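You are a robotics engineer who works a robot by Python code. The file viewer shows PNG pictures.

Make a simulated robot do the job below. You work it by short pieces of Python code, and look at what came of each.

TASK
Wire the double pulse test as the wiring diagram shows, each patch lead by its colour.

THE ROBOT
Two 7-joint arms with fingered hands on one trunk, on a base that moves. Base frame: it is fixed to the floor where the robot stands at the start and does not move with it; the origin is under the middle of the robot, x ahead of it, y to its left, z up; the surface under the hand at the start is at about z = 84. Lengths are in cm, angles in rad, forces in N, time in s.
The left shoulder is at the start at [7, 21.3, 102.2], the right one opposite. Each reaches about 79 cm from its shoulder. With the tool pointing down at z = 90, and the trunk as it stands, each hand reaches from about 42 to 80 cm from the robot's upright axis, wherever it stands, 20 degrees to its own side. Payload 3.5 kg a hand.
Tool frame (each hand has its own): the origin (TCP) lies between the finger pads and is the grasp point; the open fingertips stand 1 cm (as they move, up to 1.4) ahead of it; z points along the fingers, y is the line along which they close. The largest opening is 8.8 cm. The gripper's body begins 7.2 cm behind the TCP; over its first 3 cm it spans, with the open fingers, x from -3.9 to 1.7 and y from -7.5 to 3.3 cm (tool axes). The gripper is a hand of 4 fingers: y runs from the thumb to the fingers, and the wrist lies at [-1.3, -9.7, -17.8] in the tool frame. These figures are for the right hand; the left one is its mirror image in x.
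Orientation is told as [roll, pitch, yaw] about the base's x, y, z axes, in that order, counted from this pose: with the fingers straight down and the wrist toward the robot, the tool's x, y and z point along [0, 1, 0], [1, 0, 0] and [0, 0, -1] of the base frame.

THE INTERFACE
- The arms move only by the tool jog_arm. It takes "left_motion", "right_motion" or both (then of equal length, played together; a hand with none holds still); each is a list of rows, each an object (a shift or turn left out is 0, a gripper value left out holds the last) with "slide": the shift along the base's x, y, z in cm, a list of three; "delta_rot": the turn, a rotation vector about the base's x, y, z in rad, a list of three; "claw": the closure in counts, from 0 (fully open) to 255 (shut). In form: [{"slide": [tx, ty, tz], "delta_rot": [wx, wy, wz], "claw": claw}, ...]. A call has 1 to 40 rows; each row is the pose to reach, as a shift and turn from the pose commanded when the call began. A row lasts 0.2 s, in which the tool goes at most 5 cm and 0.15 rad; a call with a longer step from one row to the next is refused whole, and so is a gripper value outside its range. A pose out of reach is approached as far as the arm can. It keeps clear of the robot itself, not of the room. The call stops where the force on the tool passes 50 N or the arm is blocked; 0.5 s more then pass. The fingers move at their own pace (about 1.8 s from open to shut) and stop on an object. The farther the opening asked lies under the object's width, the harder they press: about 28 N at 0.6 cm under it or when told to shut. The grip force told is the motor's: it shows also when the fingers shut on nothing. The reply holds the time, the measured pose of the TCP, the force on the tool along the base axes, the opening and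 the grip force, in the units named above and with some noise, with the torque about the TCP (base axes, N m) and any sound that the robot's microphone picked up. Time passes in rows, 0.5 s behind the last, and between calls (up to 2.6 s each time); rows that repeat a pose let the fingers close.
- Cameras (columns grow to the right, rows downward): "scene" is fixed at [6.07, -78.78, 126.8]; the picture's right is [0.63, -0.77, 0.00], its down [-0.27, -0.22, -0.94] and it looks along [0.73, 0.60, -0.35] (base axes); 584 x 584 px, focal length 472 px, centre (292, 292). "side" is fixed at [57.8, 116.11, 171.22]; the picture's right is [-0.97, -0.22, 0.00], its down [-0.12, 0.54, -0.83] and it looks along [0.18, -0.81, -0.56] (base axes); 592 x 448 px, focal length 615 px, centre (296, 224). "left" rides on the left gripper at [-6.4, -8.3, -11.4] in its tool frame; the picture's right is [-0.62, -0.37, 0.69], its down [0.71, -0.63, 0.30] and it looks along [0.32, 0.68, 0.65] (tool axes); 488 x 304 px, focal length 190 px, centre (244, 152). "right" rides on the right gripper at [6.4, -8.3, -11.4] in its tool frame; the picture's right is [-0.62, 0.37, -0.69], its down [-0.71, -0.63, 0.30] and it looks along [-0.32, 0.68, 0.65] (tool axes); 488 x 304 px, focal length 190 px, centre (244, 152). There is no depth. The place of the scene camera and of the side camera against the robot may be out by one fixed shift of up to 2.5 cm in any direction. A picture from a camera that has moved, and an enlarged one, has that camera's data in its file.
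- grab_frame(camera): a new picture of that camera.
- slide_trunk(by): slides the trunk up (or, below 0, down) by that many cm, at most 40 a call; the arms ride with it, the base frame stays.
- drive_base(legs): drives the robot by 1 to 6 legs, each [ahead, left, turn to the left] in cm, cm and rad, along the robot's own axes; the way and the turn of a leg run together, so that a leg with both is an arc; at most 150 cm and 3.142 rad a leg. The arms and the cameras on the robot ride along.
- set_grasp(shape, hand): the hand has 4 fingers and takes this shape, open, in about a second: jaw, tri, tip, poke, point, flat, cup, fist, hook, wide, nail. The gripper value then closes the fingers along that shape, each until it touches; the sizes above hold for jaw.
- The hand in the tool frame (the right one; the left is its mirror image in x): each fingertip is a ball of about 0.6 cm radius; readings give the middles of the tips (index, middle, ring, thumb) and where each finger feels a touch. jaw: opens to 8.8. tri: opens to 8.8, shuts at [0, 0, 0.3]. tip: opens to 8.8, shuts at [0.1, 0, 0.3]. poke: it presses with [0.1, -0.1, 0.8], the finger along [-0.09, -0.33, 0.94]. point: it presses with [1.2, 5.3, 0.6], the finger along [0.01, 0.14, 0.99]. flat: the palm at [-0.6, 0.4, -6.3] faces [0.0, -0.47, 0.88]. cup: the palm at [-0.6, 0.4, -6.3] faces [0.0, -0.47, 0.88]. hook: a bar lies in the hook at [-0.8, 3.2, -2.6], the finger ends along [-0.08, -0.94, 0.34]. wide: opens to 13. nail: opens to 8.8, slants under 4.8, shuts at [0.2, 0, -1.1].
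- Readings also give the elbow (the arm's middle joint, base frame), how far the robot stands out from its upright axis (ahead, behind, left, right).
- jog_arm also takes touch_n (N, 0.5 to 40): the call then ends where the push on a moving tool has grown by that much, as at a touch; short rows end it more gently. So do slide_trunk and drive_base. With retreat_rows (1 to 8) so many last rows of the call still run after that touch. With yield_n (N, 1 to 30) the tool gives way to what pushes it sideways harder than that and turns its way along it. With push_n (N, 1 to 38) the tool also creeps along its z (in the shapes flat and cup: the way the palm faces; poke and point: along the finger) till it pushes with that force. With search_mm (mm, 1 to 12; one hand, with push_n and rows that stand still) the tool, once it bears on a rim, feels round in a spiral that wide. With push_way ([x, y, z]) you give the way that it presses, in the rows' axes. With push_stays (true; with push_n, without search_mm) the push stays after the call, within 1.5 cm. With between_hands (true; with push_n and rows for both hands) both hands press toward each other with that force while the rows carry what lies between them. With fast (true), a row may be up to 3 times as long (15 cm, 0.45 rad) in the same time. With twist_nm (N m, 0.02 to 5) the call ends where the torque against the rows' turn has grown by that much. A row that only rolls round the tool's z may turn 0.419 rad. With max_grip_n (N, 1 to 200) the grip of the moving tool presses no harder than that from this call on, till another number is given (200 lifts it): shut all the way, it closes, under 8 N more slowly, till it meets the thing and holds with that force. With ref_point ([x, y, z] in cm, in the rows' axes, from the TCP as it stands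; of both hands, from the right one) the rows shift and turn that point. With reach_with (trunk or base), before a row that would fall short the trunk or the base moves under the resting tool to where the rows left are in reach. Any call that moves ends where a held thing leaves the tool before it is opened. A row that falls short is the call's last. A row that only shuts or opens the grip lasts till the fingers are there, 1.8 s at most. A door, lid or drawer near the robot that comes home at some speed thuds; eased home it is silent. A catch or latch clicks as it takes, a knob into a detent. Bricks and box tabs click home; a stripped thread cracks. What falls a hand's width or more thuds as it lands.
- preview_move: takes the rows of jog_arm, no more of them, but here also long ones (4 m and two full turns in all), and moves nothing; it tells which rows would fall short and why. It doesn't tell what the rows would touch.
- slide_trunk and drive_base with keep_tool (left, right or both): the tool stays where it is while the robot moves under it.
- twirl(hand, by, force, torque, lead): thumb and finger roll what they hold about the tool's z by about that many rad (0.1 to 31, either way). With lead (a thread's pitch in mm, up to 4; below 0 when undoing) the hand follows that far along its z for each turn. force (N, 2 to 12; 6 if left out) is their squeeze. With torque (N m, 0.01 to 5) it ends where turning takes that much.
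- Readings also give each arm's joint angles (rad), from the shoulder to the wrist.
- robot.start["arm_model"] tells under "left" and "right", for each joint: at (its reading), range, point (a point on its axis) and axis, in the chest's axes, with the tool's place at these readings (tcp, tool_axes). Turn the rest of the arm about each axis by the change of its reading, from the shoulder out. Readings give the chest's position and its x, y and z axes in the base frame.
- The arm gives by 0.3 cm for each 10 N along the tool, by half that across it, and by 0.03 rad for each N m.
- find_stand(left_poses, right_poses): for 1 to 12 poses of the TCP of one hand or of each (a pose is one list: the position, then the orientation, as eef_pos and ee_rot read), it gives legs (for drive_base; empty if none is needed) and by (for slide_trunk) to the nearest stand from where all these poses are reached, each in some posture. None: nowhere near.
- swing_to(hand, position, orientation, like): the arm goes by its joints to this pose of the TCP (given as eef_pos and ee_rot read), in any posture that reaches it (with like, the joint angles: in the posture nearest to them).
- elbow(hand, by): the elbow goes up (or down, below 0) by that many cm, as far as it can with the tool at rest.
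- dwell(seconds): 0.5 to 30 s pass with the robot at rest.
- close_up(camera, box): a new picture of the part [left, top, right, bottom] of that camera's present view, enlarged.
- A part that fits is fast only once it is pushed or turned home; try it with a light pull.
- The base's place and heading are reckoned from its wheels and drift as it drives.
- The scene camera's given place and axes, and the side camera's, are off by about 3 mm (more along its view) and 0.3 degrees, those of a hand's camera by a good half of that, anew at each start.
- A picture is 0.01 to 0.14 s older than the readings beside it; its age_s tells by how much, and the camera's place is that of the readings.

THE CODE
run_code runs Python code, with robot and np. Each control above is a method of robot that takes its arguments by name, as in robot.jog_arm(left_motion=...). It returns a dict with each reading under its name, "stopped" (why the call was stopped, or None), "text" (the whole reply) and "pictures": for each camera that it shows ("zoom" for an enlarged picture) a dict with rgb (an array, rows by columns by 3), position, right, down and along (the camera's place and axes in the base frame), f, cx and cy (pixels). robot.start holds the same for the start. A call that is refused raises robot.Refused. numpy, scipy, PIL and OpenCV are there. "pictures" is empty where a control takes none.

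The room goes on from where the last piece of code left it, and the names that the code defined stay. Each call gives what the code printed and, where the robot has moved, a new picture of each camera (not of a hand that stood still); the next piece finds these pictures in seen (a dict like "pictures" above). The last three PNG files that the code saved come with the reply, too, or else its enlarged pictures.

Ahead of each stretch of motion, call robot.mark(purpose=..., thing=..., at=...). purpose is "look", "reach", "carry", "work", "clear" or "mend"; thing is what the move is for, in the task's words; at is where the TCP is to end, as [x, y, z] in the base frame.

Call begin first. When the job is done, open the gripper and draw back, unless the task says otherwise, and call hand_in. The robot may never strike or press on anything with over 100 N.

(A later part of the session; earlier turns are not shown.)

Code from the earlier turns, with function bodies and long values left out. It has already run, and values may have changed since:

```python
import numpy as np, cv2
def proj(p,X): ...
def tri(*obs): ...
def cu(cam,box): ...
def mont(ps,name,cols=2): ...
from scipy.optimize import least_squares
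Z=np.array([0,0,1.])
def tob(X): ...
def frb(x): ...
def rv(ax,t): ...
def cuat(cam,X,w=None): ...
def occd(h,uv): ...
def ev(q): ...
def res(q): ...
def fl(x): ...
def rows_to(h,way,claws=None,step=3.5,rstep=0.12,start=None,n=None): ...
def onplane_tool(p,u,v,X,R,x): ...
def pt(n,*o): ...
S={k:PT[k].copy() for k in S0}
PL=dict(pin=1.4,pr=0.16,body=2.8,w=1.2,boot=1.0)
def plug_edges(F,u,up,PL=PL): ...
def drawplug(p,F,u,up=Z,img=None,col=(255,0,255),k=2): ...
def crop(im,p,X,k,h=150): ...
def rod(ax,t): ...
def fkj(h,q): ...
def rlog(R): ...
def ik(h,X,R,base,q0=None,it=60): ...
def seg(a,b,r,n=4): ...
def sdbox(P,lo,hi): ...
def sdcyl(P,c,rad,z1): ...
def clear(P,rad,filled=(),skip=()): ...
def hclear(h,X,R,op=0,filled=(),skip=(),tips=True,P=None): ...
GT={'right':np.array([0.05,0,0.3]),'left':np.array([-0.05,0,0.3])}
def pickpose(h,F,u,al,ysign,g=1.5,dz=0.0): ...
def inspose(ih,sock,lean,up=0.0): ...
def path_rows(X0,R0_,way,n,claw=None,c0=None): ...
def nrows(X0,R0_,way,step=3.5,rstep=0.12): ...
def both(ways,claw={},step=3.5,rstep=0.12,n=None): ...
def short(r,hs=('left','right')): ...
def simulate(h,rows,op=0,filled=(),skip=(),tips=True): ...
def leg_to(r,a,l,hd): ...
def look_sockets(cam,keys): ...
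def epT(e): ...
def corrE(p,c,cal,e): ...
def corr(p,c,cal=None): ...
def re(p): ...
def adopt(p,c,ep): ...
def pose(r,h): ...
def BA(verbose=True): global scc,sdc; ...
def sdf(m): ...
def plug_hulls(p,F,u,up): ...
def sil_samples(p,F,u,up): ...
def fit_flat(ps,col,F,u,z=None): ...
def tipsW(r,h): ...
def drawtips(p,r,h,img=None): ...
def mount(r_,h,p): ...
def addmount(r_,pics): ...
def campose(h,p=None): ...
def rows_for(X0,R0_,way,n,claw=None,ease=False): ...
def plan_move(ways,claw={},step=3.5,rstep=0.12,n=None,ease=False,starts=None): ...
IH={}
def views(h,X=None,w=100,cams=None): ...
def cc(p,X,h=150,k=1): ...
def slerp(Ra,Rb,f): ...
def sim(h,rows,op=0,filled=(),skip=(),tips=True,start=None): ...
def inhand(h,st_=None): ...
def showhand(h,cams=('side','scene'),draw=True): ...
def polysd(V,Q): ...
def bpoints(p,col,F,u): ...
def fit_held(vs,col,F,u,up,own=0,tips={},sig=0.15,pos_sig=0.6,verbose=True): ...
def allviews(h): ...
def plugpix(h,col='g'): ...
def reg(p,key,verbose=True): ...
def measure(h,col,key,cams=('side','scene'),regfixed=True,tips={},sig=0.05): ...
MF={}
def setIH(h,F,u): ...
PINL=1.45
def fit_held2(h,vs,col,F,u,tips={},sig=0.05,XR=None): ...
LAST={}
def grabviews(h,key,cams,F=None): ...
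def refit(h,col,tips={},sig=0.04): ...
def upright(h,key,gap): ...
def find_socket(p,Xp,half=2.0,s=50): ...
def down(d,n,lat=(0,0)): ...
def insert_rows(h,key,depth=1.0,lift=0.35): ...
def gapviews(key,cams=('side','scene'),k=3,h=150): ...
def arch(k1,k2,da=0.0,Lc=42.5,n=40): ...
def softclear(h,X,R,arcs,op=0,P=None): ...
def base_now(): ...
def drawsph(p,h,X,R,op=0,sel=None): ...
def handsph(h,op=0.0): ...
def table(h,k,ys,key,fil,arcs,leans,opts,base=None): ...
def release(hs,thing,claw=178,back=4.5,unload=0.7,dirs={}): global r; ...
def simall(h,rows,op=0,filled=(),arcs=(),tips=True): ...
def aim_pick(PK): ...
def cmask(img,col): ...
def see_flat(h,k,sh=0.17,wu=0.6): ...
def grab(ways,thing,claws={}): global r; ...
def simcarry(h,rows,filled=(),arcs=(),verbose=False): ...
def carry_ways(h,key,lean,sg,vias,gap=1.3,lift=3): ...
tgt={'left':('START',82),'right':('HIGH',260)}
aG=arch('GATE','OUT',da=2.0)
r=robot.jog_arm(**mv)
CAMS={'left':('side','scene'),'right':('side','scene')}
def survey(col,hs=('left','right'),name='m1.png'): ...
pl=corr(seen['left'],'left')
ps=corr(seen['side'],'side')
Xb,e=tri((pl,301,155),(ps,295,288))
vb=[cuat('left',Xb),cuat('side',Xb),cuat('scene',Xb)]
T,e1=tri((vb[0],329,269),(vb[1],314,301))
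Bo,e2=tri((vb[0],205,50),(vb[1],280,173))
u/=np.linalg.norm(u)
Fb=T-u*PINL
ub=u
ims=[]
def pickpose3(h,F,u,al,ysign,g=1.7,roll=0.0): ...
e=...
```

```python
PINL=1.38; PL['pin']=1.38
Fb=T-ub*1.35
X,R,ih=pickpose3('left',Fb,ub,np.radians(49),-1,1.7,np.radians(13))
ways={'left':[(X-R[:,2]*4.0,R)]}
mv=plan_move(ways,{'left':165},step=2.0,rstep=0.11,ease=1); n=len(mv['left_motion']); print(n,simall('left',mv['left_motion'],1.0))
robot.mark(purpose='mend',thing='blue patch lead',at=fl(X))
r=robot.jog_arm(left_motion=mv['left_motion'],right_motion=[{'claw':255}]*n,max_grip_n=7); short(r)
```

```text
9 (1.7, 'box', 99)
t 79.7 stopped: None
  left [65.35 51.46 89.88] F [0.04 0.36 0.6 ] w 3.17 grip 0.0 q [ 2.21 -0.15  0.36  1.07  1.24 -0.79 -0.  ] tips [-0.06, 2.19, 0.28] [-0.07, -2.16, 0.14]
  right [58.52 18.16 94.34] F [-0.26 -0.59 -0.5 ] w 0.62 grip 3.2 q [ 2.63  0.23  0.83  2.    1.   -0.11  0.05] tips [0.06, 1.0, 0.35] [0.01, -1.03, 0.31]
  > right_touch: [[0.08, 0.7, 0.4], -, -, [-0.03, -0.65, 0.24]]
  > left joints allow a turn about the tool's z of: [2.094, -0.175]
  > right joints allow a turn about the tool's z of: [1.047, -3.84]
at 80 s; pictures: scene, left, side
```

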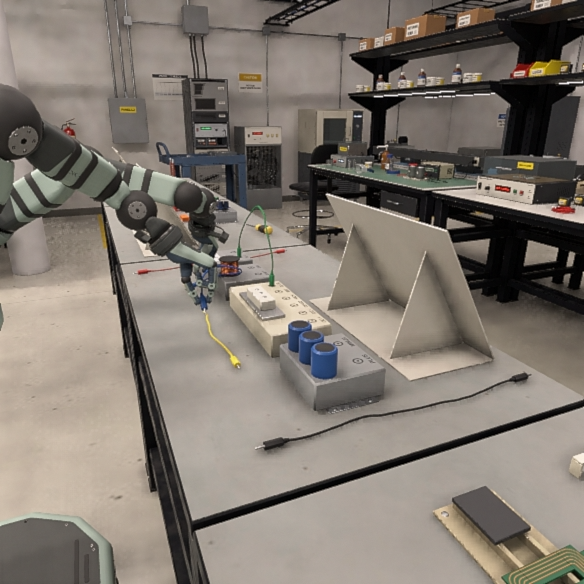

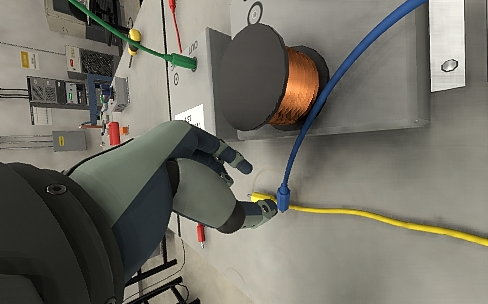

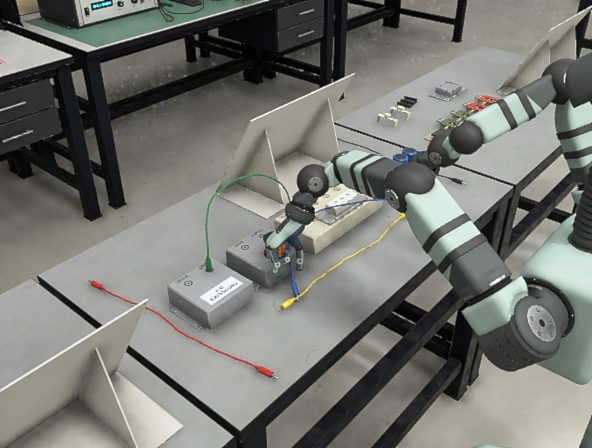

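```python
vb=[cuat('left',Fb-ub*1.2),cuat('side',Fb),cuat('right',campose('right')[0],100),cuat('scene',campose('right')[0])]
up=rv(ub,np.radians(13))@Z
mont([drawplug(vb[0],Fb,ub,up,k=1),crop(drawplug(vb[1],Fb,ub,up,k=2),vb[1],Fb-ub,2,150),vb[2],cc(vb[3],campose('right')[0]-Z,150,2)],'m1.png',2)
```

```text
m1.png cell 488 304
at 80 s; pictures: m1.png
```

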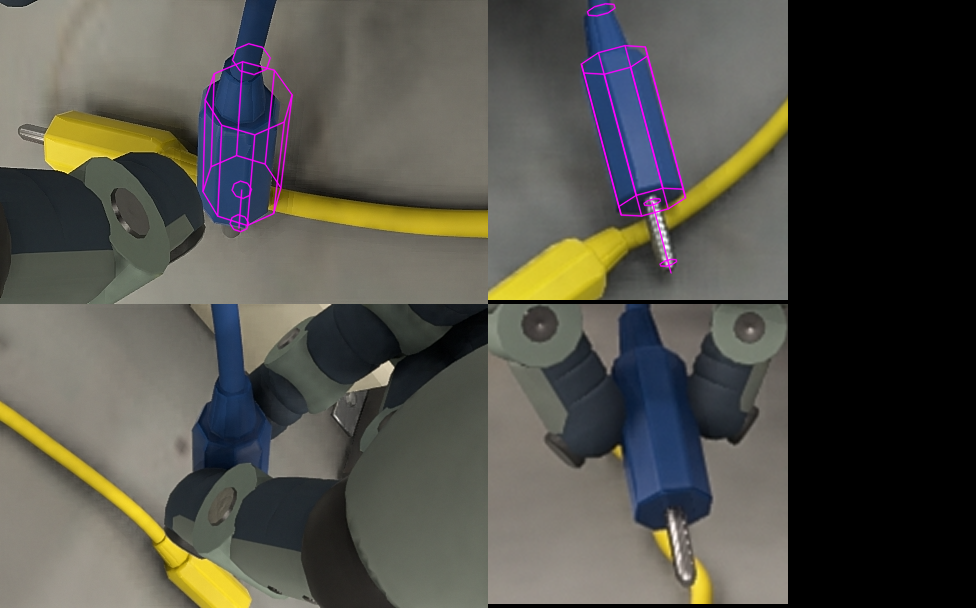

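```python
p=vb[0]; Fb2=Fb-p['right']*0.12+p['down']*0.14
X,R,IH['left']=pickpose3('left',Fb2,ub,np.radians(49),-1,1.7,np.radians(13))
mv=plan_move({'left':[(X-R[:,2]*1.5,R),(X,R)]},step=0.9,ease=1)
rows=mv['left_motion']; rows+= [dict(rows[-1]),dict(rows[-1],claw=255)]
robot.mark(purpose='mend',thing='blue patch lead',at=fl(X))
r=robot.jog_arm(left_motion=rows,max_grip_n=8); short(r)
vs=views('left',campose('left')[0],100,['side']); X=campose('left')[0]; mont([cc(vs[0],X),cc(vs[1],X,k=2)],'m1.png',2)
```

```text
t 83.0 stopped: None
  left [63.42 51.77 86.11] F [-1.38 -0.16  0.1 ] w 0.64 grip 8.5 q [ 2.21 -0.06  0.46  1.26  1.21 -0.63  0.14] tips [-0.03, 0.75, 0.4] [-0.01, -1.19, 0.21]
  right [58.53 18.18 94.34] F [-0.13  0.04  0.1 ] w 0.62 grip 2.9 q [ 2.63  0.23  0.83  2.    1.   -0.11  0.05] tips [0.06, 1.0, 0.35] [0.01, -1.03, 0.31]
  > left_mean force: [0.01, 0.02, -0.13]
  > left_touch: [[-0.15, 0.4, 0.41], -, -, [-0.09, -0.79, 0.28]]
  > right_mean force: [0.0, 0.0, -0.03]
  > right_touch: [[0.13, 0.62, 0.41], -, -, [0.01, -0.6, 0.29]]
  > left joints allow a turn about the tool's z of: [2.269, -0.349]
m1.png cell 300 300
at 83 s; pictures: scene, left, side, m1.png
```

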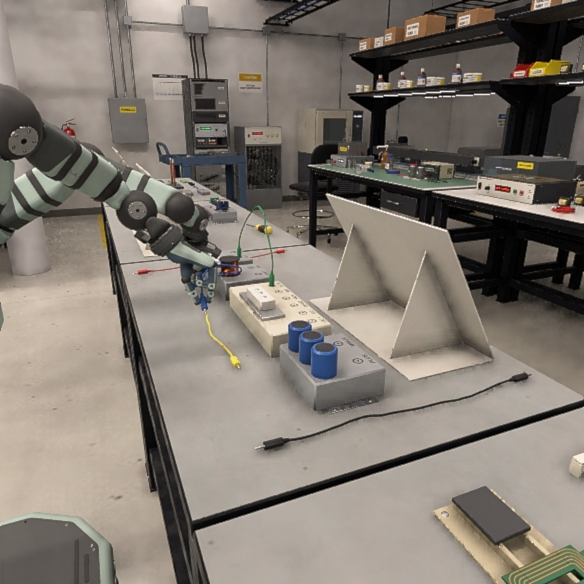

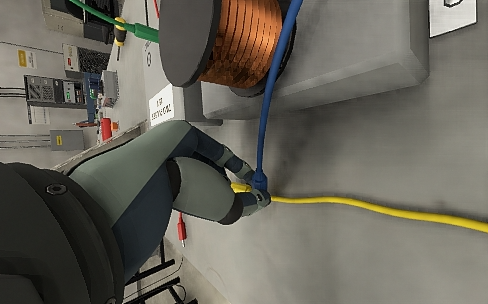

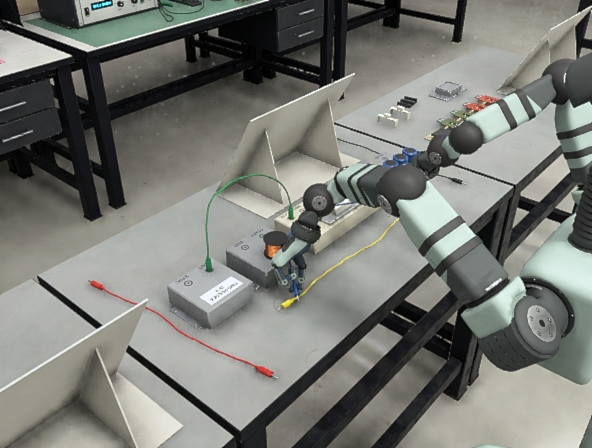

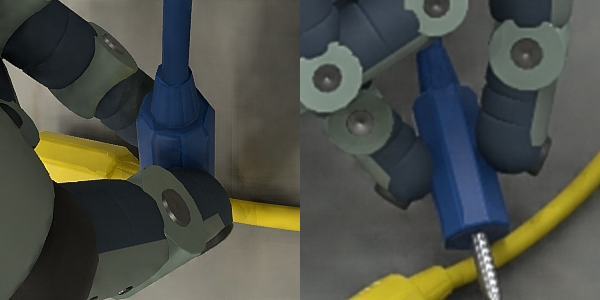

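```python
ways={}
for h,key,lean,first,vias in(('left','START',82,(-3,1,5),[(-9,-1,3.8),(-3,-0.7,2.0)]),('right','HIGH',260,(-0.5,0,1.2),[(-9,0,4.2),(-3,0,2.4)])):
    X0,R0_=campose(h); X1,R1=inspose(IH[h],S[key],lean,up=PINL+1.3); Xa=X1+frb(vias[0])
    ways[h]=[(X0+frb(first),slerp(R0_,R1,0.12)),((X0+frb(first))*0.55+Xa*0.45+Z*2.5,slerp(R0_,R1,0.6))]+[(X1+frb(v),R1) for v in vias]+[(X1,R1)]
mv=plan_move(ways,step=2.2,rstep=0.09,ease=1)
for h in ways: simcarry(h,mv[h+'_motion'],('GATE','OUT'),[aG],True)
print(len(mv['left_motion']),robot.preview_move(**mv)['text'].split('\n')[0])
robot.mark(purpose='carry',thing='blue patch lead',at=fl(ways['right'][-1][0]))
r=robot.jog_arm(max_grip_n=10,**mv); short(r)
```

```text
3.1ta/2.1ta/13.8 5.2ta/4.1ta/15.1 6.5ta/5.2ta/15.1 6.5co/5.8ta/14.7 5.8co/6.5ta/14.3 5.4co/6.4co/13.7 5.1co/5.9co/13.2 4.8co/5.6co/12.6 4.5co/5.1co/11.9 3.8co/4.1co/11.1 3.4co/3.3co/10.3 3.2co/2.6co/9.5 3.3co/2.0co/8.8 3.5co/1.8co/8.0 3.8co/2.0co/7.2 3.0co/1.1co/5.6 2.4co/1.3co/4.3 2.2co/1.8co/3.6 2.1co/2.5co/3.7 2.2co/1.8bo/2.8 2.5co/1.2bo/2.1
10.2ta/8.3ta/24.1 10.8ta/8.8ta/24.3 10.8mo/9.2ta/23.6 10.3mo/9.7ta/22.9 9.8mo/9.8bo/22.3 9.3mo/9.3mo/21.6 9.0mo/8.6mo/20.7 8.8mo/8.0mo/19.8 7.8mo/6.8mo/18.3 7.0mo/5.5mo/16.9 6.3mo/4.4mo/15.4 5.7mo/3.4mo/14.1 5.4mo/2.7mo/12.8 5.0mo/2.1mo/11.6 4.5mo/1.6mo/10.6 4.1mo/1.2mo/9.8 3.7mo/1.8mo/9.3 3.4mo/2.6mo/8.9 3.3mo/2.4bo/8.7 3.5mo/1.7bo/8.6 3.7mo/1.2bo/8.5
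21 every row is in reach
t 84.3 stopped: stopped in row 5 (left hand): the held thing left the tool; the commanded pose is now the measured one
  left [60.97 52.49 91.4 ] F [-0.29  0.98 -0.6 ] w 0.0 grip 0.8 q [ 2.46  0.18  0.58  1.59  1.13 -0.51  0.15] tips [-0.17, 0.22, 0.46] [-0.02, -0.84, 0.32]
  right [58.76 18.68 96.12] F [-0.1   0.62  0.6 ] w 0.72 grip 4.4 q [ 2.65  0.35  0.84  2.01  0.94 -0.11  0.08] tips [0.14, 1.06, 0.29] [-0.11, -1.12, 0.21]
  > right_touch: [[0.15, 0.58, 0.36], -, -, [0.04, -0.59, 0.28]]
  > left joints allow a turn about the tool's z of: [2.793, -0.698]
  > right joints allow a turn about the tool's z of: [1.222, -4.363]
  > stopped in row 5 (left hand): the held thing left the tool; the commanded pose is now the measured one
at 84 s; pictures: scene, right, left, side
```

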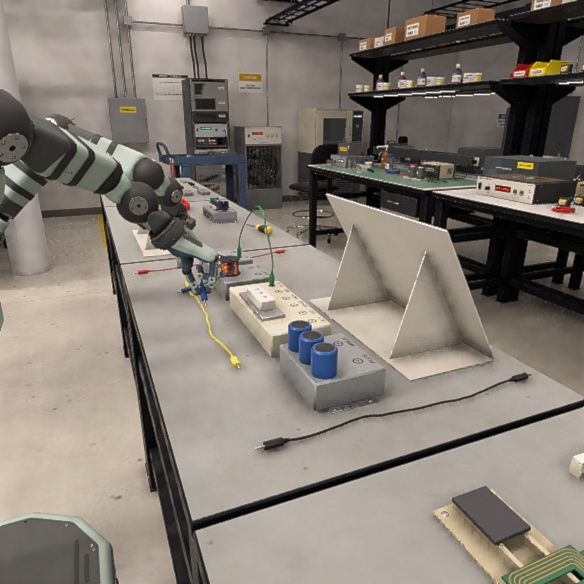

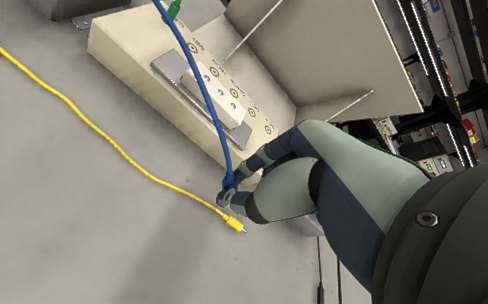

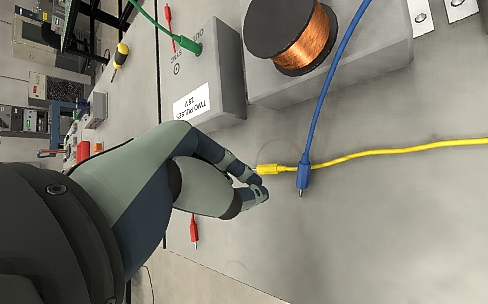

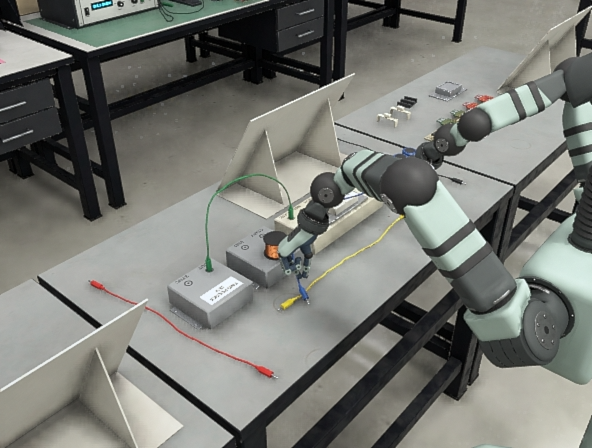

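```python
pl=corr(seen['left'],'left'); ps=corr(seen['side'],'side')
Xb,e=tri((pl,303,176),(ps,305,294)); print(tob(Xb),e)
vb=[cuat('left',Xb),cuat('side',Xb),cuat('scene',Xb)]
mont([vb[0],vb[1]],'m1.png'); X=campose('right')[0]; mont([cuat('right',X,70),cc(cuat('scene',X),X,150,3),cuat('left',campose('left')[0],70)],'m2.png',3)
```

```text
[60.92 51.31 85.32] [0.05, 0.05]
m1.png cell 592 448
m2.png cell 488 304
at 84 s; pictures: m1.png, m2.png
```

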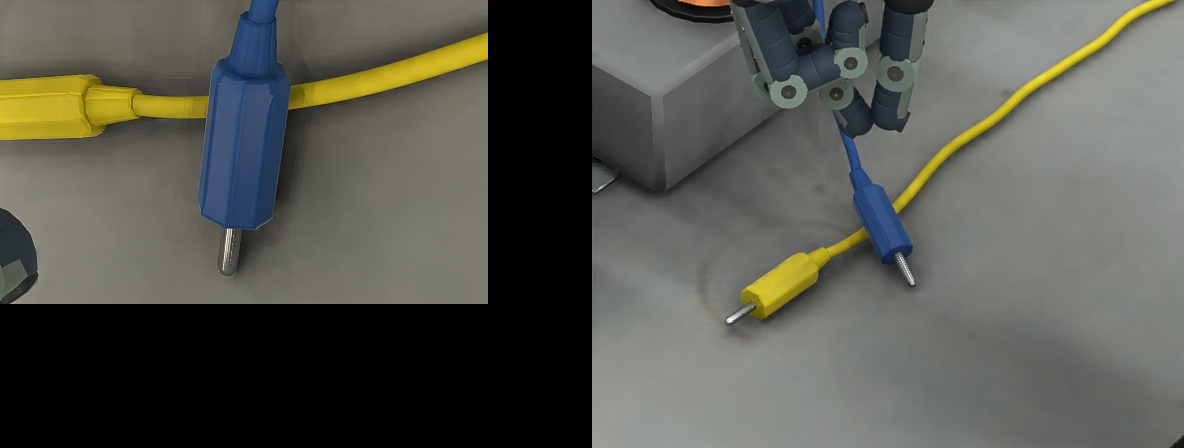

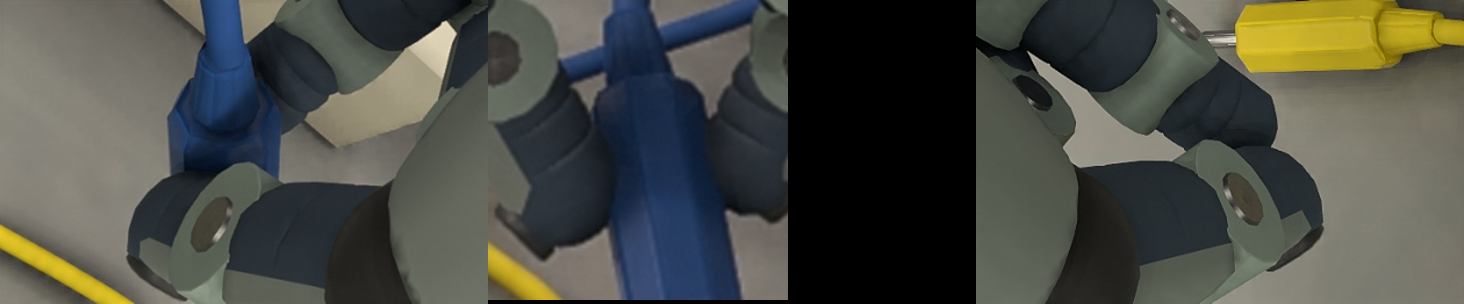

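```python
T,e1=tri((vb[0],228,276),(vb[1],321,287)); Bo,e2=tri((vb[0],258,17),(vb[1],265,172)); u=(T-Bo); print(tob(T),tob(Bo),e1,e2,np.linalg.norm(u)); u/=np.linalg.norm(u); print(tob(u))
Fb=T-u*1.35; ub=u
ims=[]
for rl in(-15,0,15):
    up=rv(ub,np.radians(rl))@Z; ims.append(crop(drawplug(vb[0],Fb,ub,up,k=1),vb[0],Fb-ub*1.2,1,150))
mont(ims+[cc(vb[0],Fb-ub*1.2)],'m1.png',4)
for ald in(42,49):
  for rl in(-15,0,15,30):
    X,R,ih=pickpose3('left',Fb,ub,np.radians(ald),-1,1.6,np.radians(rl)); q,e,m,P=ik('left',X,R,base_now(),r['left_joint angles']); print(ald,rl,tob(X),tob(R[:,2]),q,round(e,1),round(m,2),hclear('left',X,R,0.6,P=P,tips=False))
```

```text
[58.76 52.42 84.29] [63.07 50.46 86.05] [0.05, 0.05] [0.02, 0.02] 5.048550589259997
[-0.85  0.39 -0.35]
m1.png cell 300 300
42 -15 [61.32 51.19 85.61] [-0.26  0.33 -0.91] [ 2.06 -0.4   0.11  1.14  1.37 -0.86  0.49] 2.8 0.0 (1.3061000371516558, 'box')
42 0 [61.34 51.25 85.62] [-0.34  0.15 -0.93] [ 2.19 -0.32  0.21  1.27  1.17 -0.85  0.47] 0.0 0.08 (1.7524341143625992, 'table')
42 15 [61.37 51.31 85.61] [-0.42 -0.02 -0.91] [ 2.24 -0.18  0.25  1.3   1.   -0.89  0.38] 0.0 0.22 (1.240830050630932, 'table')
42 30 [61.4  51.36 85.59] [-0.52 -0.17 -0.84] [ 2.28 -0.11  0.11  1.32  0.6  -1.04  0.42] 0.0 0.29 (0.7064180042486743, 'table')
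49 -15 [61.35 51.18 85.6 ] [-0.37  0.36 -0.86] [ 1.91 -0.4  -0.2   0.98  1.38 -1.11  0.3 ] 7.8 0.0 (-0.21881561966791097, 'box')
49 0 [61.37 51.23 85.61] [-0.44  0.2  -0.88] [ 2.07 -0.4   0.01  1.09  1.2  -1.05  0.29] 1.3 0.0 (1.6659115481323556, 'table')
49 15 [61.4  51.29 85.6 ] [-0.51  0.05 -0.86] [ 2.14 -0.28  0.14  1.12  1.12 -1.03  0.17] 0.0 0.13 (1.1584723464193434, 'table')
49 30 [61.43 51.34 85.58] [-0.6  -0.09 -0.8 ] [ 2.19 -0.18  0.08  1.18  0.75 -1.15  0.23] 0.0 0.22 (0.6362710576292716, 'table')
at 84 s; pictures: m1.png
```

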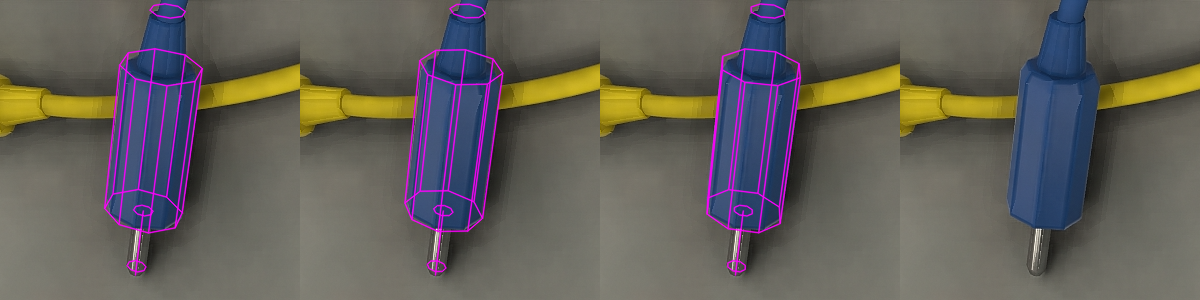

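```python
h='right'; X0,R0_=campose(h); X1,R1=inspose(IH[h],S['HIGH'],260,up=PINL+1.2); vias=[(-9,0,4.4),(-3,0,2.6)]
ways={h:[(X0*0.55+(X1+frb(vias[0]))*0.45+Z*1.5,slerp(R0_,R1,0.6))]+[(X1+frb(v),R1) for v in vias]+[(X1,R1)]}
Xl0,Rl0=campose('left'); Xg,Rg,_=pickpose3('left',frb([60,52,85.5]),frb([-0.45,0.55,-0.7])/np.linalg.norm([0.45,0.55,0.7]),np.radians(47),-1)
ways['left']=[(Xl0+frb([-1.5,6,5]),slerp(Rl0,Rg,0.7)),(Xl0+frb([-2,8,6]),Rg)]
mv=plan_move(ways,{'left':160},step=2.2,rstep=0.09,ease=1)
simcarry('right',mv['right_motion'],('GATE','OUT'),[aG],True); print(simall('left',mv['left_motion'],1,('OUT',),[aG]))
print(len(mv['left_motion']),robot.preview_move(**mv)['text'].split('\n')[0])
robot.mark(purpose='carry',thing='blue patch lead',at=fl(X1))
r=robot.jog_arm(max_grip_n=13,**mv); short(r)
```

```text
10.2mo/9.5ta/23.0 9.5mo/9.6bo/22.2 8.9mo/8.8mo/21.2 8.3mo/7.9mo/20.0 7.5mo/6.6mo/18.4 6.3mo/4.7mo/16.1 5.6mo/3.2mo/13.8 5.2mo/2.3mo/11.8 4.5mo/1.6mo/10.3 3.9mo/1.6mo/9.4 3.4mo/2.8mo/8.9 3.4mo/1.9bo/8.6 3.6mo/1.1bo/8.5
(6.5, 'box', 15.1)
13 every row is in reach
t 87.4 stopped: None
  left [59.15 60.63 97.3 ] F [ 0.24 -0.67  0.  ] w 2.93 grip 0.0 q [ 2.75  0.41  0.5   1.89  1.11 -0.24  0.17] tips [0.0, 2.17, 0.43] [0.07, -2.26, 0.28]
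  right [79.01 25.17 93.68] F [-0.28  0.53  0.  ] w 0.78 grip 5.7 q [ 2.05  0.36  0.88  1.2   0.31 -0.18  0.04] tips [0.14, 1.06, 0.29] [0.01, -1.03, 0.35]
  > right_touch: [[0.06, 0.62, 0.33], -, -, [0.01, -0.64, 0.29]]
  > left joints allow a turn about the tool's z of: [3.316, -1.396]
  > right joints allow a turn about the tool's z of: [0.873, -1.222]
at 87 s; pictures: scene, right, left, side
```

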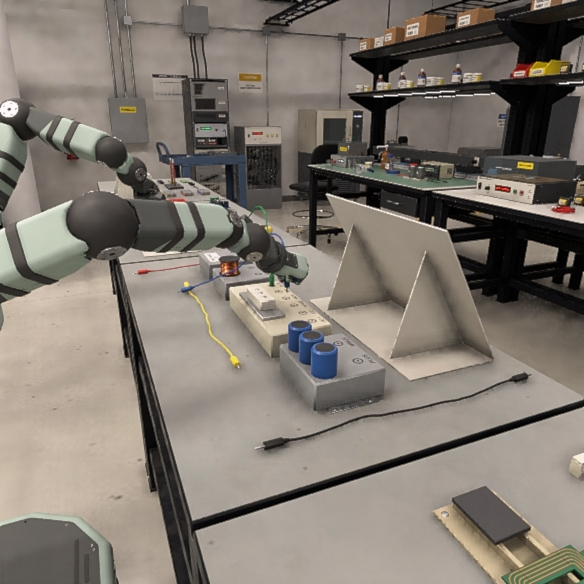

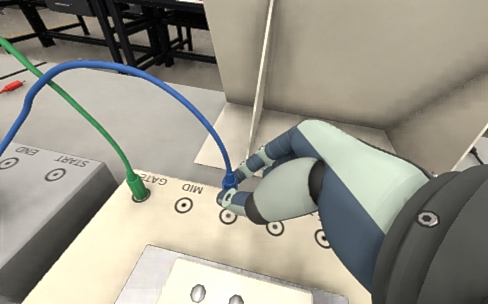

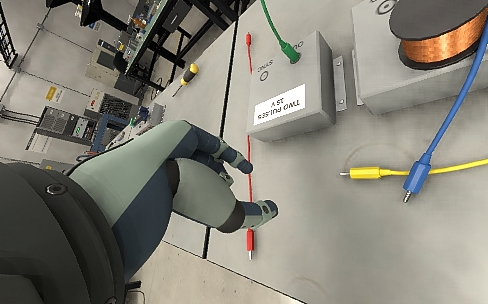

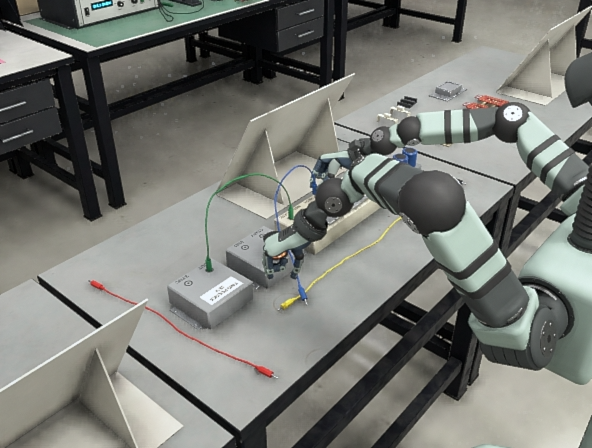

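```python
survey('b',('right',))
```

```text
right HIGH match 0.65 cam shift [ 0.24 -0.1 ]
right tip-socket [-0.07 -0.1   1.26] tilt [-3.41 -2.7 ] off [ 0.    0.02 -0.01 -0.   -0.01 -0.  ] in hand [-1.32 -0.11  1.65] [-0.73 -0.05  0.68]
m1.png cell 300 300
at 87 s; pictures: m1.png
```

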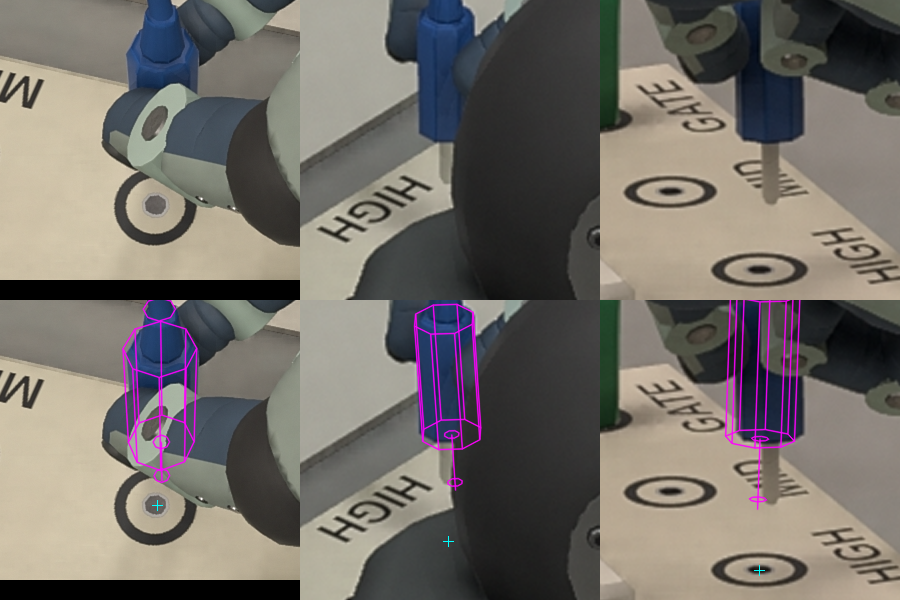

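```python
def fit_held2(h,vs,col,F,u,tips={},sig=0.05,XR=None,axp={},use=None):
    Xh,Rh=XR or campose(h); up=Rh[:,1]
    e1=up-u*(up@u); e1/=np.linalg.norm(e1); e2=np.cross(u,e1); G=F-u*1.7; Gp=Xh+Rh@GT[h]
    sc_=[p['f']/((G-p['position'])@p['along']) for p in vs]; n=len(vs)
    Qs=[bpoints(p,col,F,u) if (use is None or i in use) else np.zeros((0,2)) for i,p in enumerate(vs)]
    def mk(x):
        uu=u+e1*x[3]+e2*x[4]; uu/=np.linalg.norm(uu); return G+x[:3]+uu*1.7,uu,e1*np.cos(x[5])+e2*np.sin(x[5])
    x=np.zeros(6+2*n); sh=vs[0].get('shift',np.zeros(3))
    def dist(x,i,Q):
        b,bo=plug_hulls(vs[i],*mk(x)); Q=Q-x[6+2*i:8+2*i]*sc_[i]
        return np.minimum(polysd(proj(vs[i],b),Q),polysd(proj(vs[i],bo),Q))/sc_[i]+0.5/sc_[i]
    for gate,fs in((0.9,0.25),(0.45,0.1),(0.25,0.04),(0.15,0.025)):
        sel=[]
        for i,(p,Q) in enumerate(zip(vs,Qs)):
            if len(Q)==0: sel.append(Q); continue
            Fx,ux,_=mk(x); a,b=proj(p,Fx-ux*3.5)+x[6+2*i:8+2*i]*sc_[i],proj(p,Fx)+x[6+2*i:8+2*i]*sc_[i]
            Q=Q[(np.abs(dist(x,i,Q))<gate)&((Q-a)@(b-a)>0)]; sel.append(Q[::max(1,len(Q)//120)])
        def res(x):
            Fx,ux,_=mk(x); d=Fx-ux*1.7-(Gp+sh)
            o=[[d@e1/0.12,d@e2/0.25,d@u/0.35],x[3:5]/0.2,[x[5]/0.1]]
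            for i,Q in enumerate(sel):
                off=x[6+2*i:8+2*i]; o.append(off/(sig*(2.0 if i==0 else 0.7)))
                if len(Q):
                    d=dist(x,i,Q)/fs; o.append(0.3*np.where(d>0,np.sqrt(2*(np.sqrt(1+d*d)-1)+1e-9),-np.sqrt(1-np.exp(-d*d)+1e-9)))
                if i in tips: o.append(((proj(vs[i],Fx+ux*PINL)-tips[i])/sc_[i]+off)/0.02)
                for q in axp.get(i,[]):
                    a,b=proj(vs[i],Fx-ux*2)+off*sc_[i],proj(vs[i],Fx)+off*sc_[i]; t=(b-a)/np.linalg.norm(b-a); o.append([((q-a)[0]*t[1]-(q-a)[1]*t[0])/sc_[i]/0.025])
            return np.concatenate(o)
        x=least_squares(res,x,x_scale=0.1,max_nfev=60).x
    vo=[dict(p,cx=p['cx']+x[6+2*i]*sc_[i],cy=p['cy']+x[7+2*i]*sc_[i]) for i,p in enumerate(vs)]
    return mk(x)+(vo,x[6:])
def plug_hulls(p,F,u,up):
    u=u/np.linalg.norm(u); up=up-u*(up@u); up=up/np.linalg.norm(up); s=np.cross(u,up); ang=np.pi/8+np.arange(8)*np.pi/4
    cs=np.cos(ang)[:,None]*up+np.sin(ang)[:,None]*s; rc=0.6/np.cos(np.pi/8)
    return np.vstack([F+cs*rc,F-u*2.68+cs*rc]),np.vstack([F-u*2.75+cs*0.42,F-u*3.68+cs*0.3])
PL.update(body=2.7,boot=0.98)
def refit(h,col,tips={},axp={},use=None,sig=0.04):
    D=LAST[h]; vs=D['vs']; key=D['key']; ks=[1 if p['f']/((D['cen']-p['position'])@p['along'])>45 else 2 for p in vs]
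    org=[(proj(p,D['cen'])*k).astype(int)-150 for p,k in zip(vs,ks)]
    tp={i:(org[i]+np.array(t))/ks[i] for i,t in tips.items()}; ap={i:[(org[i]+np.array(t))/ks[i] for t in ts] for i,ts in axp.items()}
    F,u,up,vo,off=fit_held2(h,vs,col,D['F'],D['u'],tp,sig,D['XR'],ap,use); raw=[];ims=[]
    for p,q,k in zip(vs,vo,ks):
        im=drawplug(q,F,u,up,k=k); cv2.drawMarker(im,tuple(np.round(proj(q,S[key])*k).astype(int).tolist()),(0,255,255),cv2.MARKER_CROSS,10)
        ims.append(crop(im,p,D['cen'],k,150)); raw.append(cc(p,D['cen'],150,k))
    Xh,Rh=D['XR']; sh=vs[0]['shift']
    print(h,'tip-socket',tob(F+u*PINL-S[key]),'tilt',np.degrees(tob(u)[:2]),'off',off,'in hand',Rh.T@(F-sh-Xh),Rh.T@u)
    MF[h]=(F,u); D['IH']=(Rh.T@(F-sh-Xh),Rh.T@u); return raw,ims
def insert(h,key,thing,cap=None):
    global r
    rows,Xe,zs=insert_rows(h,key,1.3); IH[h]=LAST[h]['IH']
    robot.mark(purpose='work',thing=thing,at=fl(Xe))
    r=robot.jog_arm(touch_n=4,**{h+'_motion':rows}); short(r,[h]); d=zs-campose(h)[0][2]; print('depth by hand',round(d,2)); return d
def seat(h,force=23,n=9,tries=2):
    global r
    for i in range(tries):
        z0=campose(h)[0][2]
        r=robot.jog_arm(push_n=force+2*i,push_way=[0,0,-1],max_grip_n=200,**{h+'_motion':[{'claw':255}]*(n if i==0 else 5)}); short(r,[h]); z1=campose(h)[0][2]; print('sank',round(z0-z1,2),'z',round(z1,2))
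        if 'snap' in r['text']: return True
        if z1<89.95 or r['stopped']: break
    return False
a,b=refit('right','b',{1:(147,184),2:(171,204)},{1:[(146,20),(147,135)],2:[(168.5,60),(170,135)]},use=[0]); mont(b,'m1.png',3)
```

```text
right tip-socket [ 0.18 -0.13  1.32] tilt [ 0.06 -2.  ] off [ 0.01  0.05  0.    0.01  0.01 -0.01] in hand [-1.29  0.06  1.6 ] [-0.71  0.01  0.7 ]
m1.png cell 300 300
at 87 s; pictures: m1.png
```

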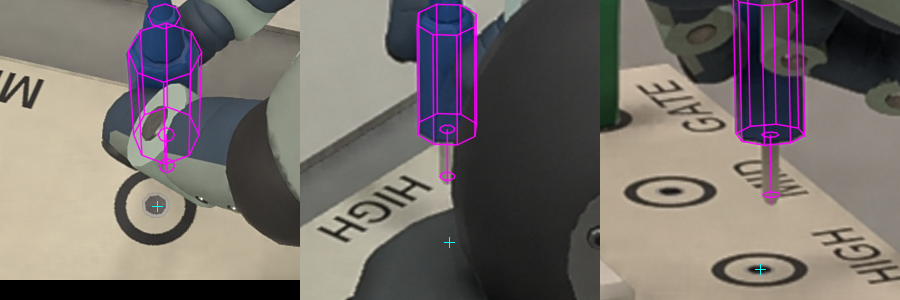

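```python
d=insert('right','HIGH','blue plug into HIGH')
if d>0.55: print(seat('right'))
mont(gapviews('HIGH')+[cc(cuat('right',S['HIGH']+Z*2,90),S['HIGH']+Z*2)],'m1.png',3)
```

```text
t 90.5 stopped: stopped in row 13 (right hand): the force on the tool changed by as much as was asked; the commanded pose now lies on the row's line, as far along as the tool got
  right [78.91 25.35 91.84] F [-1.25 -0.2  -0.3 ] w 0.68 grip 12.1 q [ 2.    0.38  0.88  1.24  0.26 -0.13  0.05] tips [0.14, 0.87, 0.3] [-0.09, -0.99, 0.18]
  > right_touch: [[0.01, 0.61, 0.3], -, -, [-0.03, -0.64, 0.29]]
  > right joints allow a turn about the tool's z of: [1.047, -1.222]
  > stopped in row 13 (right hand): the force on the tool changed by as much as was asked; the commanded pose now lies on the row's line, as far along as the tool got
depth by hand 0.7
t 92.5 stopped: None
  right [78.86 25.15 90.72] F [-4.26 -2.   21.5 ] w 0.53 grip 27.9 q [ 1.96  0.39  0.87  1.23  0.2  -0.1   0.03] tips [0.13, 0.83, 0.26] [0.22, -0.91, 0.21]
  > left_mean force: [-0.03, -0.02, 0.15]
  > right_mean force: [-1.96, -0.17, 12.71]
  > right_touch: [[0.07, 0.55, 0.38], -, -, [0.31, -0.61, 0.34]]
  > right joints allow a turn about the tool's z of: [1.047, -1.222]
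  > heard: snap
sank 1.35 z 90.44
True
m1.png cell 300 300
at 93 s; pictures: scene, right, side, m1.png
```

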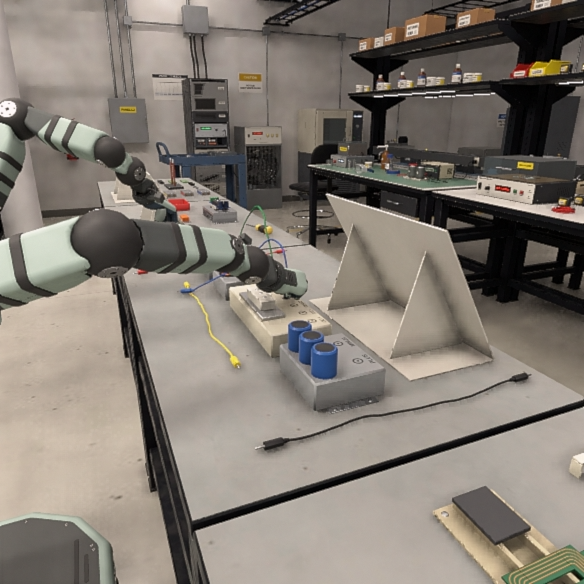

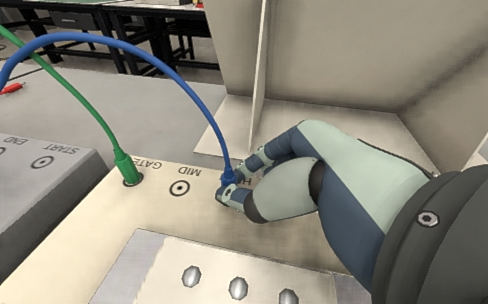

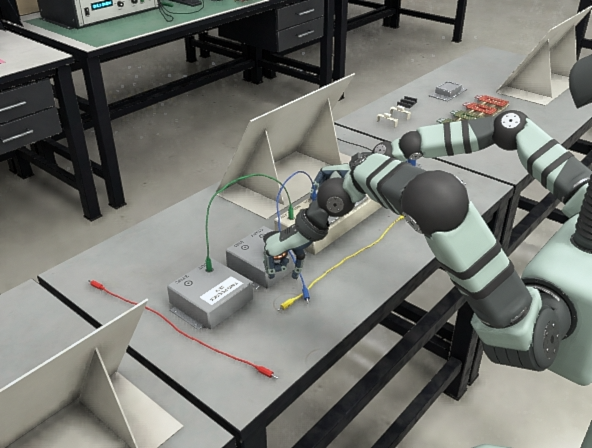

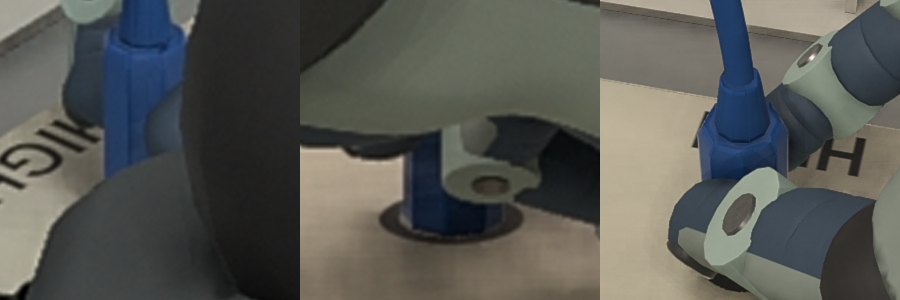

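```python
release(['right'],'blue patch lead')
vb=[cuat('left',Fb),cuat('side',Fb),cuat('scene',Fb)]
mont([vb[0],vb[1]],'m1.png')
```

```text
t 95.0 stopped: None
  right [78.25 22.55 93.1 ] F [-0.32  0.17 -0.6 ] w 2.28 grip 0.0 q [ 2.05  0.45  0.85  1.28  0.25 -0.16  0.03] tips [0.05, 1.9, 0.4] [0.04, -2.05, 0.34]
  > right joints allow a turn about the tool's z of: [1.047, -1.222]
m1.png cell 592 448
at 95 s; pictures: scene, right, side, m1.png
```

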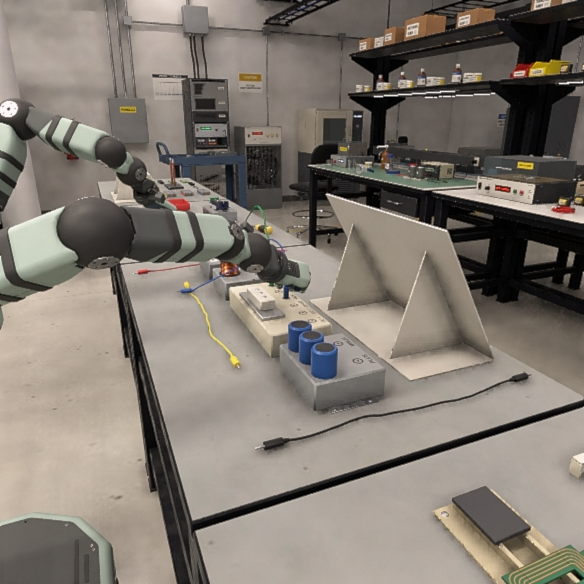

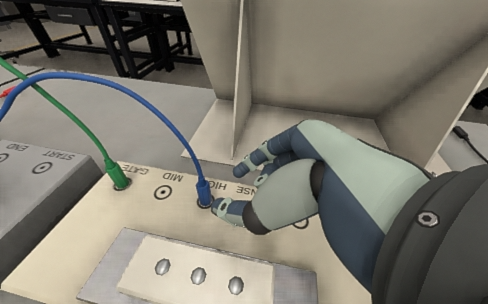

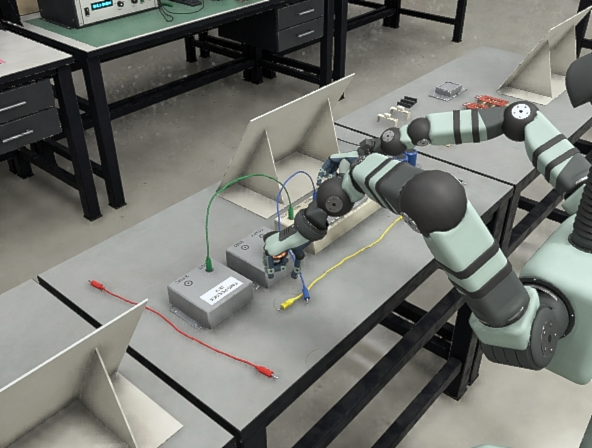

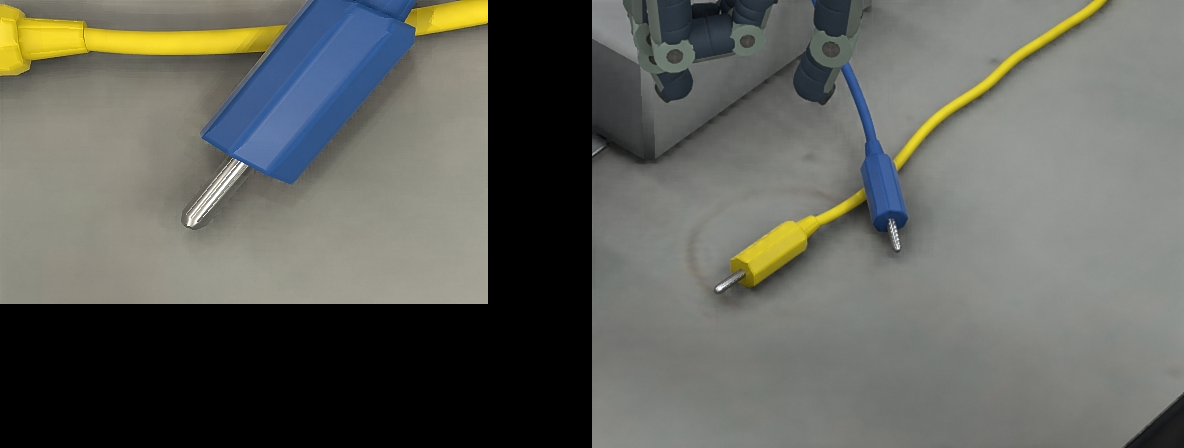

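```python
T,e1=tri((vb[0],186,226),(vb[1],897-592,252)); Fq,e2=tri((vb[0],243,158),(vb[1],890-592,217)); print(tob(T),tob(Fq),e1,e2)
vb[0]=cuat('left',Fq+(Fq-T)*0.9,110); vb[2]=cuat('scene',Fq)
def fit_free(vs,col,F,u,tips={},rolls=(-20,-10,0,10,20)):
    e1=np.cross(Z,u); e1/=np.linalg.norm(e1); e2=np.cross(u,e1); G=F-u*1.4; Qs=[bpoints(p,col,F,u) for p in vs]; sc_=[p['f']/((G-p['position'])@p['along']) for p in vs]
    def mk(x):
        uu=u+e1*x[3]+e2*x[4]; uu/=np.linalg.norm(uu); return G+x[:3]+uu*1.4,uu,rv(uu,x[5])@Z
    best=None
    for rl in rolls:
        x=np.zeros(6+2*len(vs)); x[5]=np.radians(rl)
        def dist(x,i,Q):
            b,bo=plug_hulls(vs[i],*mk(x)); Q=Q-x[6+2*i:8+2*i]*sc_[i]
            return np.minimum(polysd(proj(vs[i],b),Q),polysd(proj(vs[i],bo),Q))/sc_[i]+0.5/sc_[i]
        for gate,fs in((0.7,0.2),(0.3,0.06),(0.15,0.02)):
            sel=[]
            for i,(p,Q) in enumerate(zip(vs,Qs)):
                Fx,ux,_=mk(x); a,b=proj(p,Fx-ux*3.5),proj(p,Fx); Q=Q[(np.abs(dist(x,i,Q))<gate)&((Q-a)@(b-a)>0)]; sel.append(Q[::max(1,len(Q)//150)])
            def res(x):
                o=[x[:3]/1.0,x[3:5]/0.4]
                for i,Q in enumerate(sel):
                    o.append(x[6+2*i:8+2*i]/(0.01 if i==0 else 0.12))
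                    if len(Q): d=dist(x,i,Q)/fs; o.append(0.4*np.sign(d)*np.sqrt(np.log1p(d*d)+1e-9))
                return np.concatenate(o)
            s=least_squares(res,x,x_scale=0.1,max_nfev=40); x=s.x
        c=s.cost/sum(len(q) for q in sel)
        if best is None or c<best[0]: best=(c,x)
    x=best[1]; F,u,up=mk(x); ims=[]
    for i,p in enumerate(vs):
        q=dict(p,cx=p['cx']+x[6+2*i]*sc_[i],cy=p['cy']+x[7+2*i]*sc_[i]); k=1 if sc_[i]>40 else 2; ims+=[crop(p['rgb'] if k==1 else cv2.resize(p['rgb'],None,fx=2,fy=2),q,F-u*1.1,k,150),crop(drawplug(q,F,u,up,k=k),q,F-u*1.1,k,150)]
    roll=(np.degrees(x[5])+22.5)%45-22.5; print('free plug',tob(F),tob(u),'roll',round(roll),'off',x[6:],'cost',round(best[0],3)); return F,u,roll,ims
u0=(T-Fq)/np.linalg.norm(T-Fq)
Fb,ub,rl,ims=fit_free(vb[:2],'b',Fq,u0); mont(ims,'m1.png',4)
for rr in(rl-45,rl,rl+45,0):
    X,R,ih=pickpose3('left',Fb,ub,np.radians(48),-1,1.7,np.radians(rr)); q,e,m,P=ik('left',X,R,base_now(),r['left_joint angles']); print(rr,tob(X),tob(R[:,2]),q,round(e,1),round(m,2),hclear('left',X,R,0.6,P=P,tips=False))
```

```text
[58.79 52.74 84.66] [59.79 51.89 85.17] [0.0, 0.0] [0.02, 0.02]
free plug [59.81 51.9  84.8 ] [-0.77  0.63 -0.13] roll -10 off [ 0.    0.   -0.   -0.17] cost 0.102
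m1.png cell 300 300
-55.06329164670453 [61.12 50.58 85.19] [-0.18  0.86 -0.48] [ 1.47 -0.4  -0.75  1.17  1.47 -1.12  0.45] 27.1 0.0 (-6.168034178565304, 'table')
-10.063291646704524 [61.21 50.7  85.29] [-0.43  0.5  -0.75] [ 1.93 -0.4   0.03  0.99  1.47 -0.82 -0.01] 5.5 0.0 (1.2811711289415564, 'table')
34.93670835329547 [61.33 50.84 85.25] [-0.76  0.12 -0.64] [ 2.05 -0.34 -0.18  1.01  0.53 -1.38  0.05] 0.0 0.06 (-0.9822559159030022, 'box')
0 [61.24 50.74 85.29] [-0.5   0.41 -0.76] [ 1.99 -0.4   0.02  1.03  1.33 -0.94 -0.05] 3.8 0.0 (1.190144717299417, 'table')
at 95 s; pictures: m1.png
```

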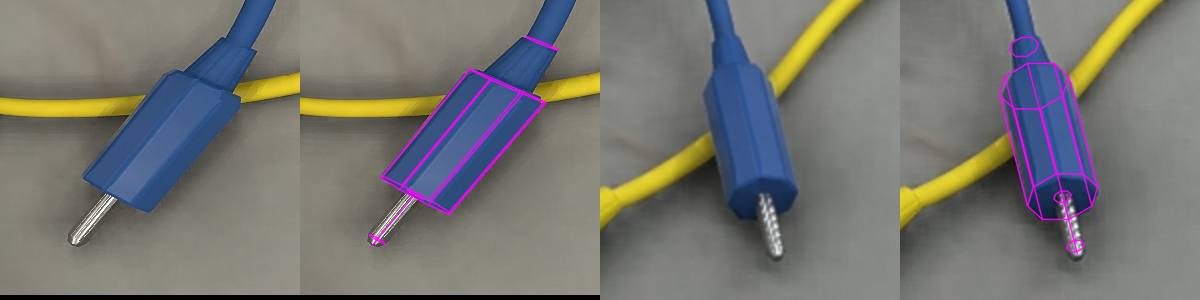

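```python
b0=base_now(); print(np.array(b0))
for base in[b0,(b0[0],b0[1],0,96),(14,31,0,102),(14,31,0,96),(14,26,0,102),(14,31,-0.2,102),(9,25,0,102)]:
    o=[]
    for ald in(38,42,46):
        for rr in(-5,3,10):
            X,R,ih=pickpose3('left',Fb,ub,np.radians(ald),-1,1.7,np.radians(rr)); q,e,m,P=ik('left',X,R,base,r['left_joint angles'],it=50); o.append(f"{ald}/{rr}:{m-e:.2f}")
    print(np.array(base),' '.join(o))
for ald in(38,42,46):
    X,R,ih=pickpose3('left',Fb,ub,np.radians(ald),-1,1.7,0); o=[]
    for ln in(70,76,82,90):
        X2,R2=inspose(ih,S['START'],ln,up=-0.5); q2,e2,m2,P2=ik('left',X2,R2,b0,it=50); c=hclear('left',X2,R2,0,tips=False); o.append(f"{ln}:{c[0]:.1f}{c[1][:3]}/{m2-e2:.2f}")
    print(ald,o)
```

```text
[  8.92  30.79  -0.   102.29]
[  8.92  30.79  -0.   102.29] 38/-5:-0.03 38/3:0.07 38/10:0.12 42/-5:-1.40 42/3:-0.08 42/10:0.05 46/-5:-3.45 46/3:-2.06 46/10:-0.80
[ 8.92 30.79  0.   96.  ] 38/-5:-0.70 38/3:0.02 38/10:0.06 42/-5:-2.40 42/3:-1.39 42/10:-0.39 46/-5:-4.73 46/3:-3.76 46/10:-2.79
[ 14  31   0 102] 38/-5:0.05 38/3:0.13 38/10:0.20 42/-5:-0.07 42/3:0.07 42/10:0.13 46/-5:-0.79 46/3:0.01 46/10:0.06
[14 31  0 96] 38/-5:0.03 38/3:0.10 38/10:0.15 42/-5:-0.34 42/3:0.03 42/10:0.09 46/-5:-1.20 46/3:-0.48 46/10:0.02
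[ 14  26   0 102] 38/-5:0.17 38/3:0.24 38/10:0.27 42/-5:0.11 42/3:0.19 42/10:0.24 46/-5:0.06 46/3:0.13 46/10:0.18
[ 14.   31.   -0.2 102. ] 38/-5:0.24 38/3:0.29 38/10:0.30 42/-5:0.19 42/3:0.27 42/10:0.29 46/-5:0.14 46/3:0.22 46/10:0.27
[  9  25   0 102] 38/-5:0.14 38/3:0.20 38/10:0.25 42/-5:0.08 42/3:0.14 42/10:0.19 46/-5:0.02 46/3:0.08 46/10:0.12
38 ['70:0.8box/-0.96', '76:0.8box/0.39', '82:0.8box/0.69', '90:0.4coi/0.84']
42 ['70:1.0box/-0.47', '76:1.0box/0.47', '82:0.9coi/0.73', '90:0.3coi/0.81']
46 ['70:1.3box/0.00', '76:1.3coi/0.54', '82:0.9coi/0.77', '90:0.4coi/0.78']
at 95 s; pictures: none, as the robot has not moved
```

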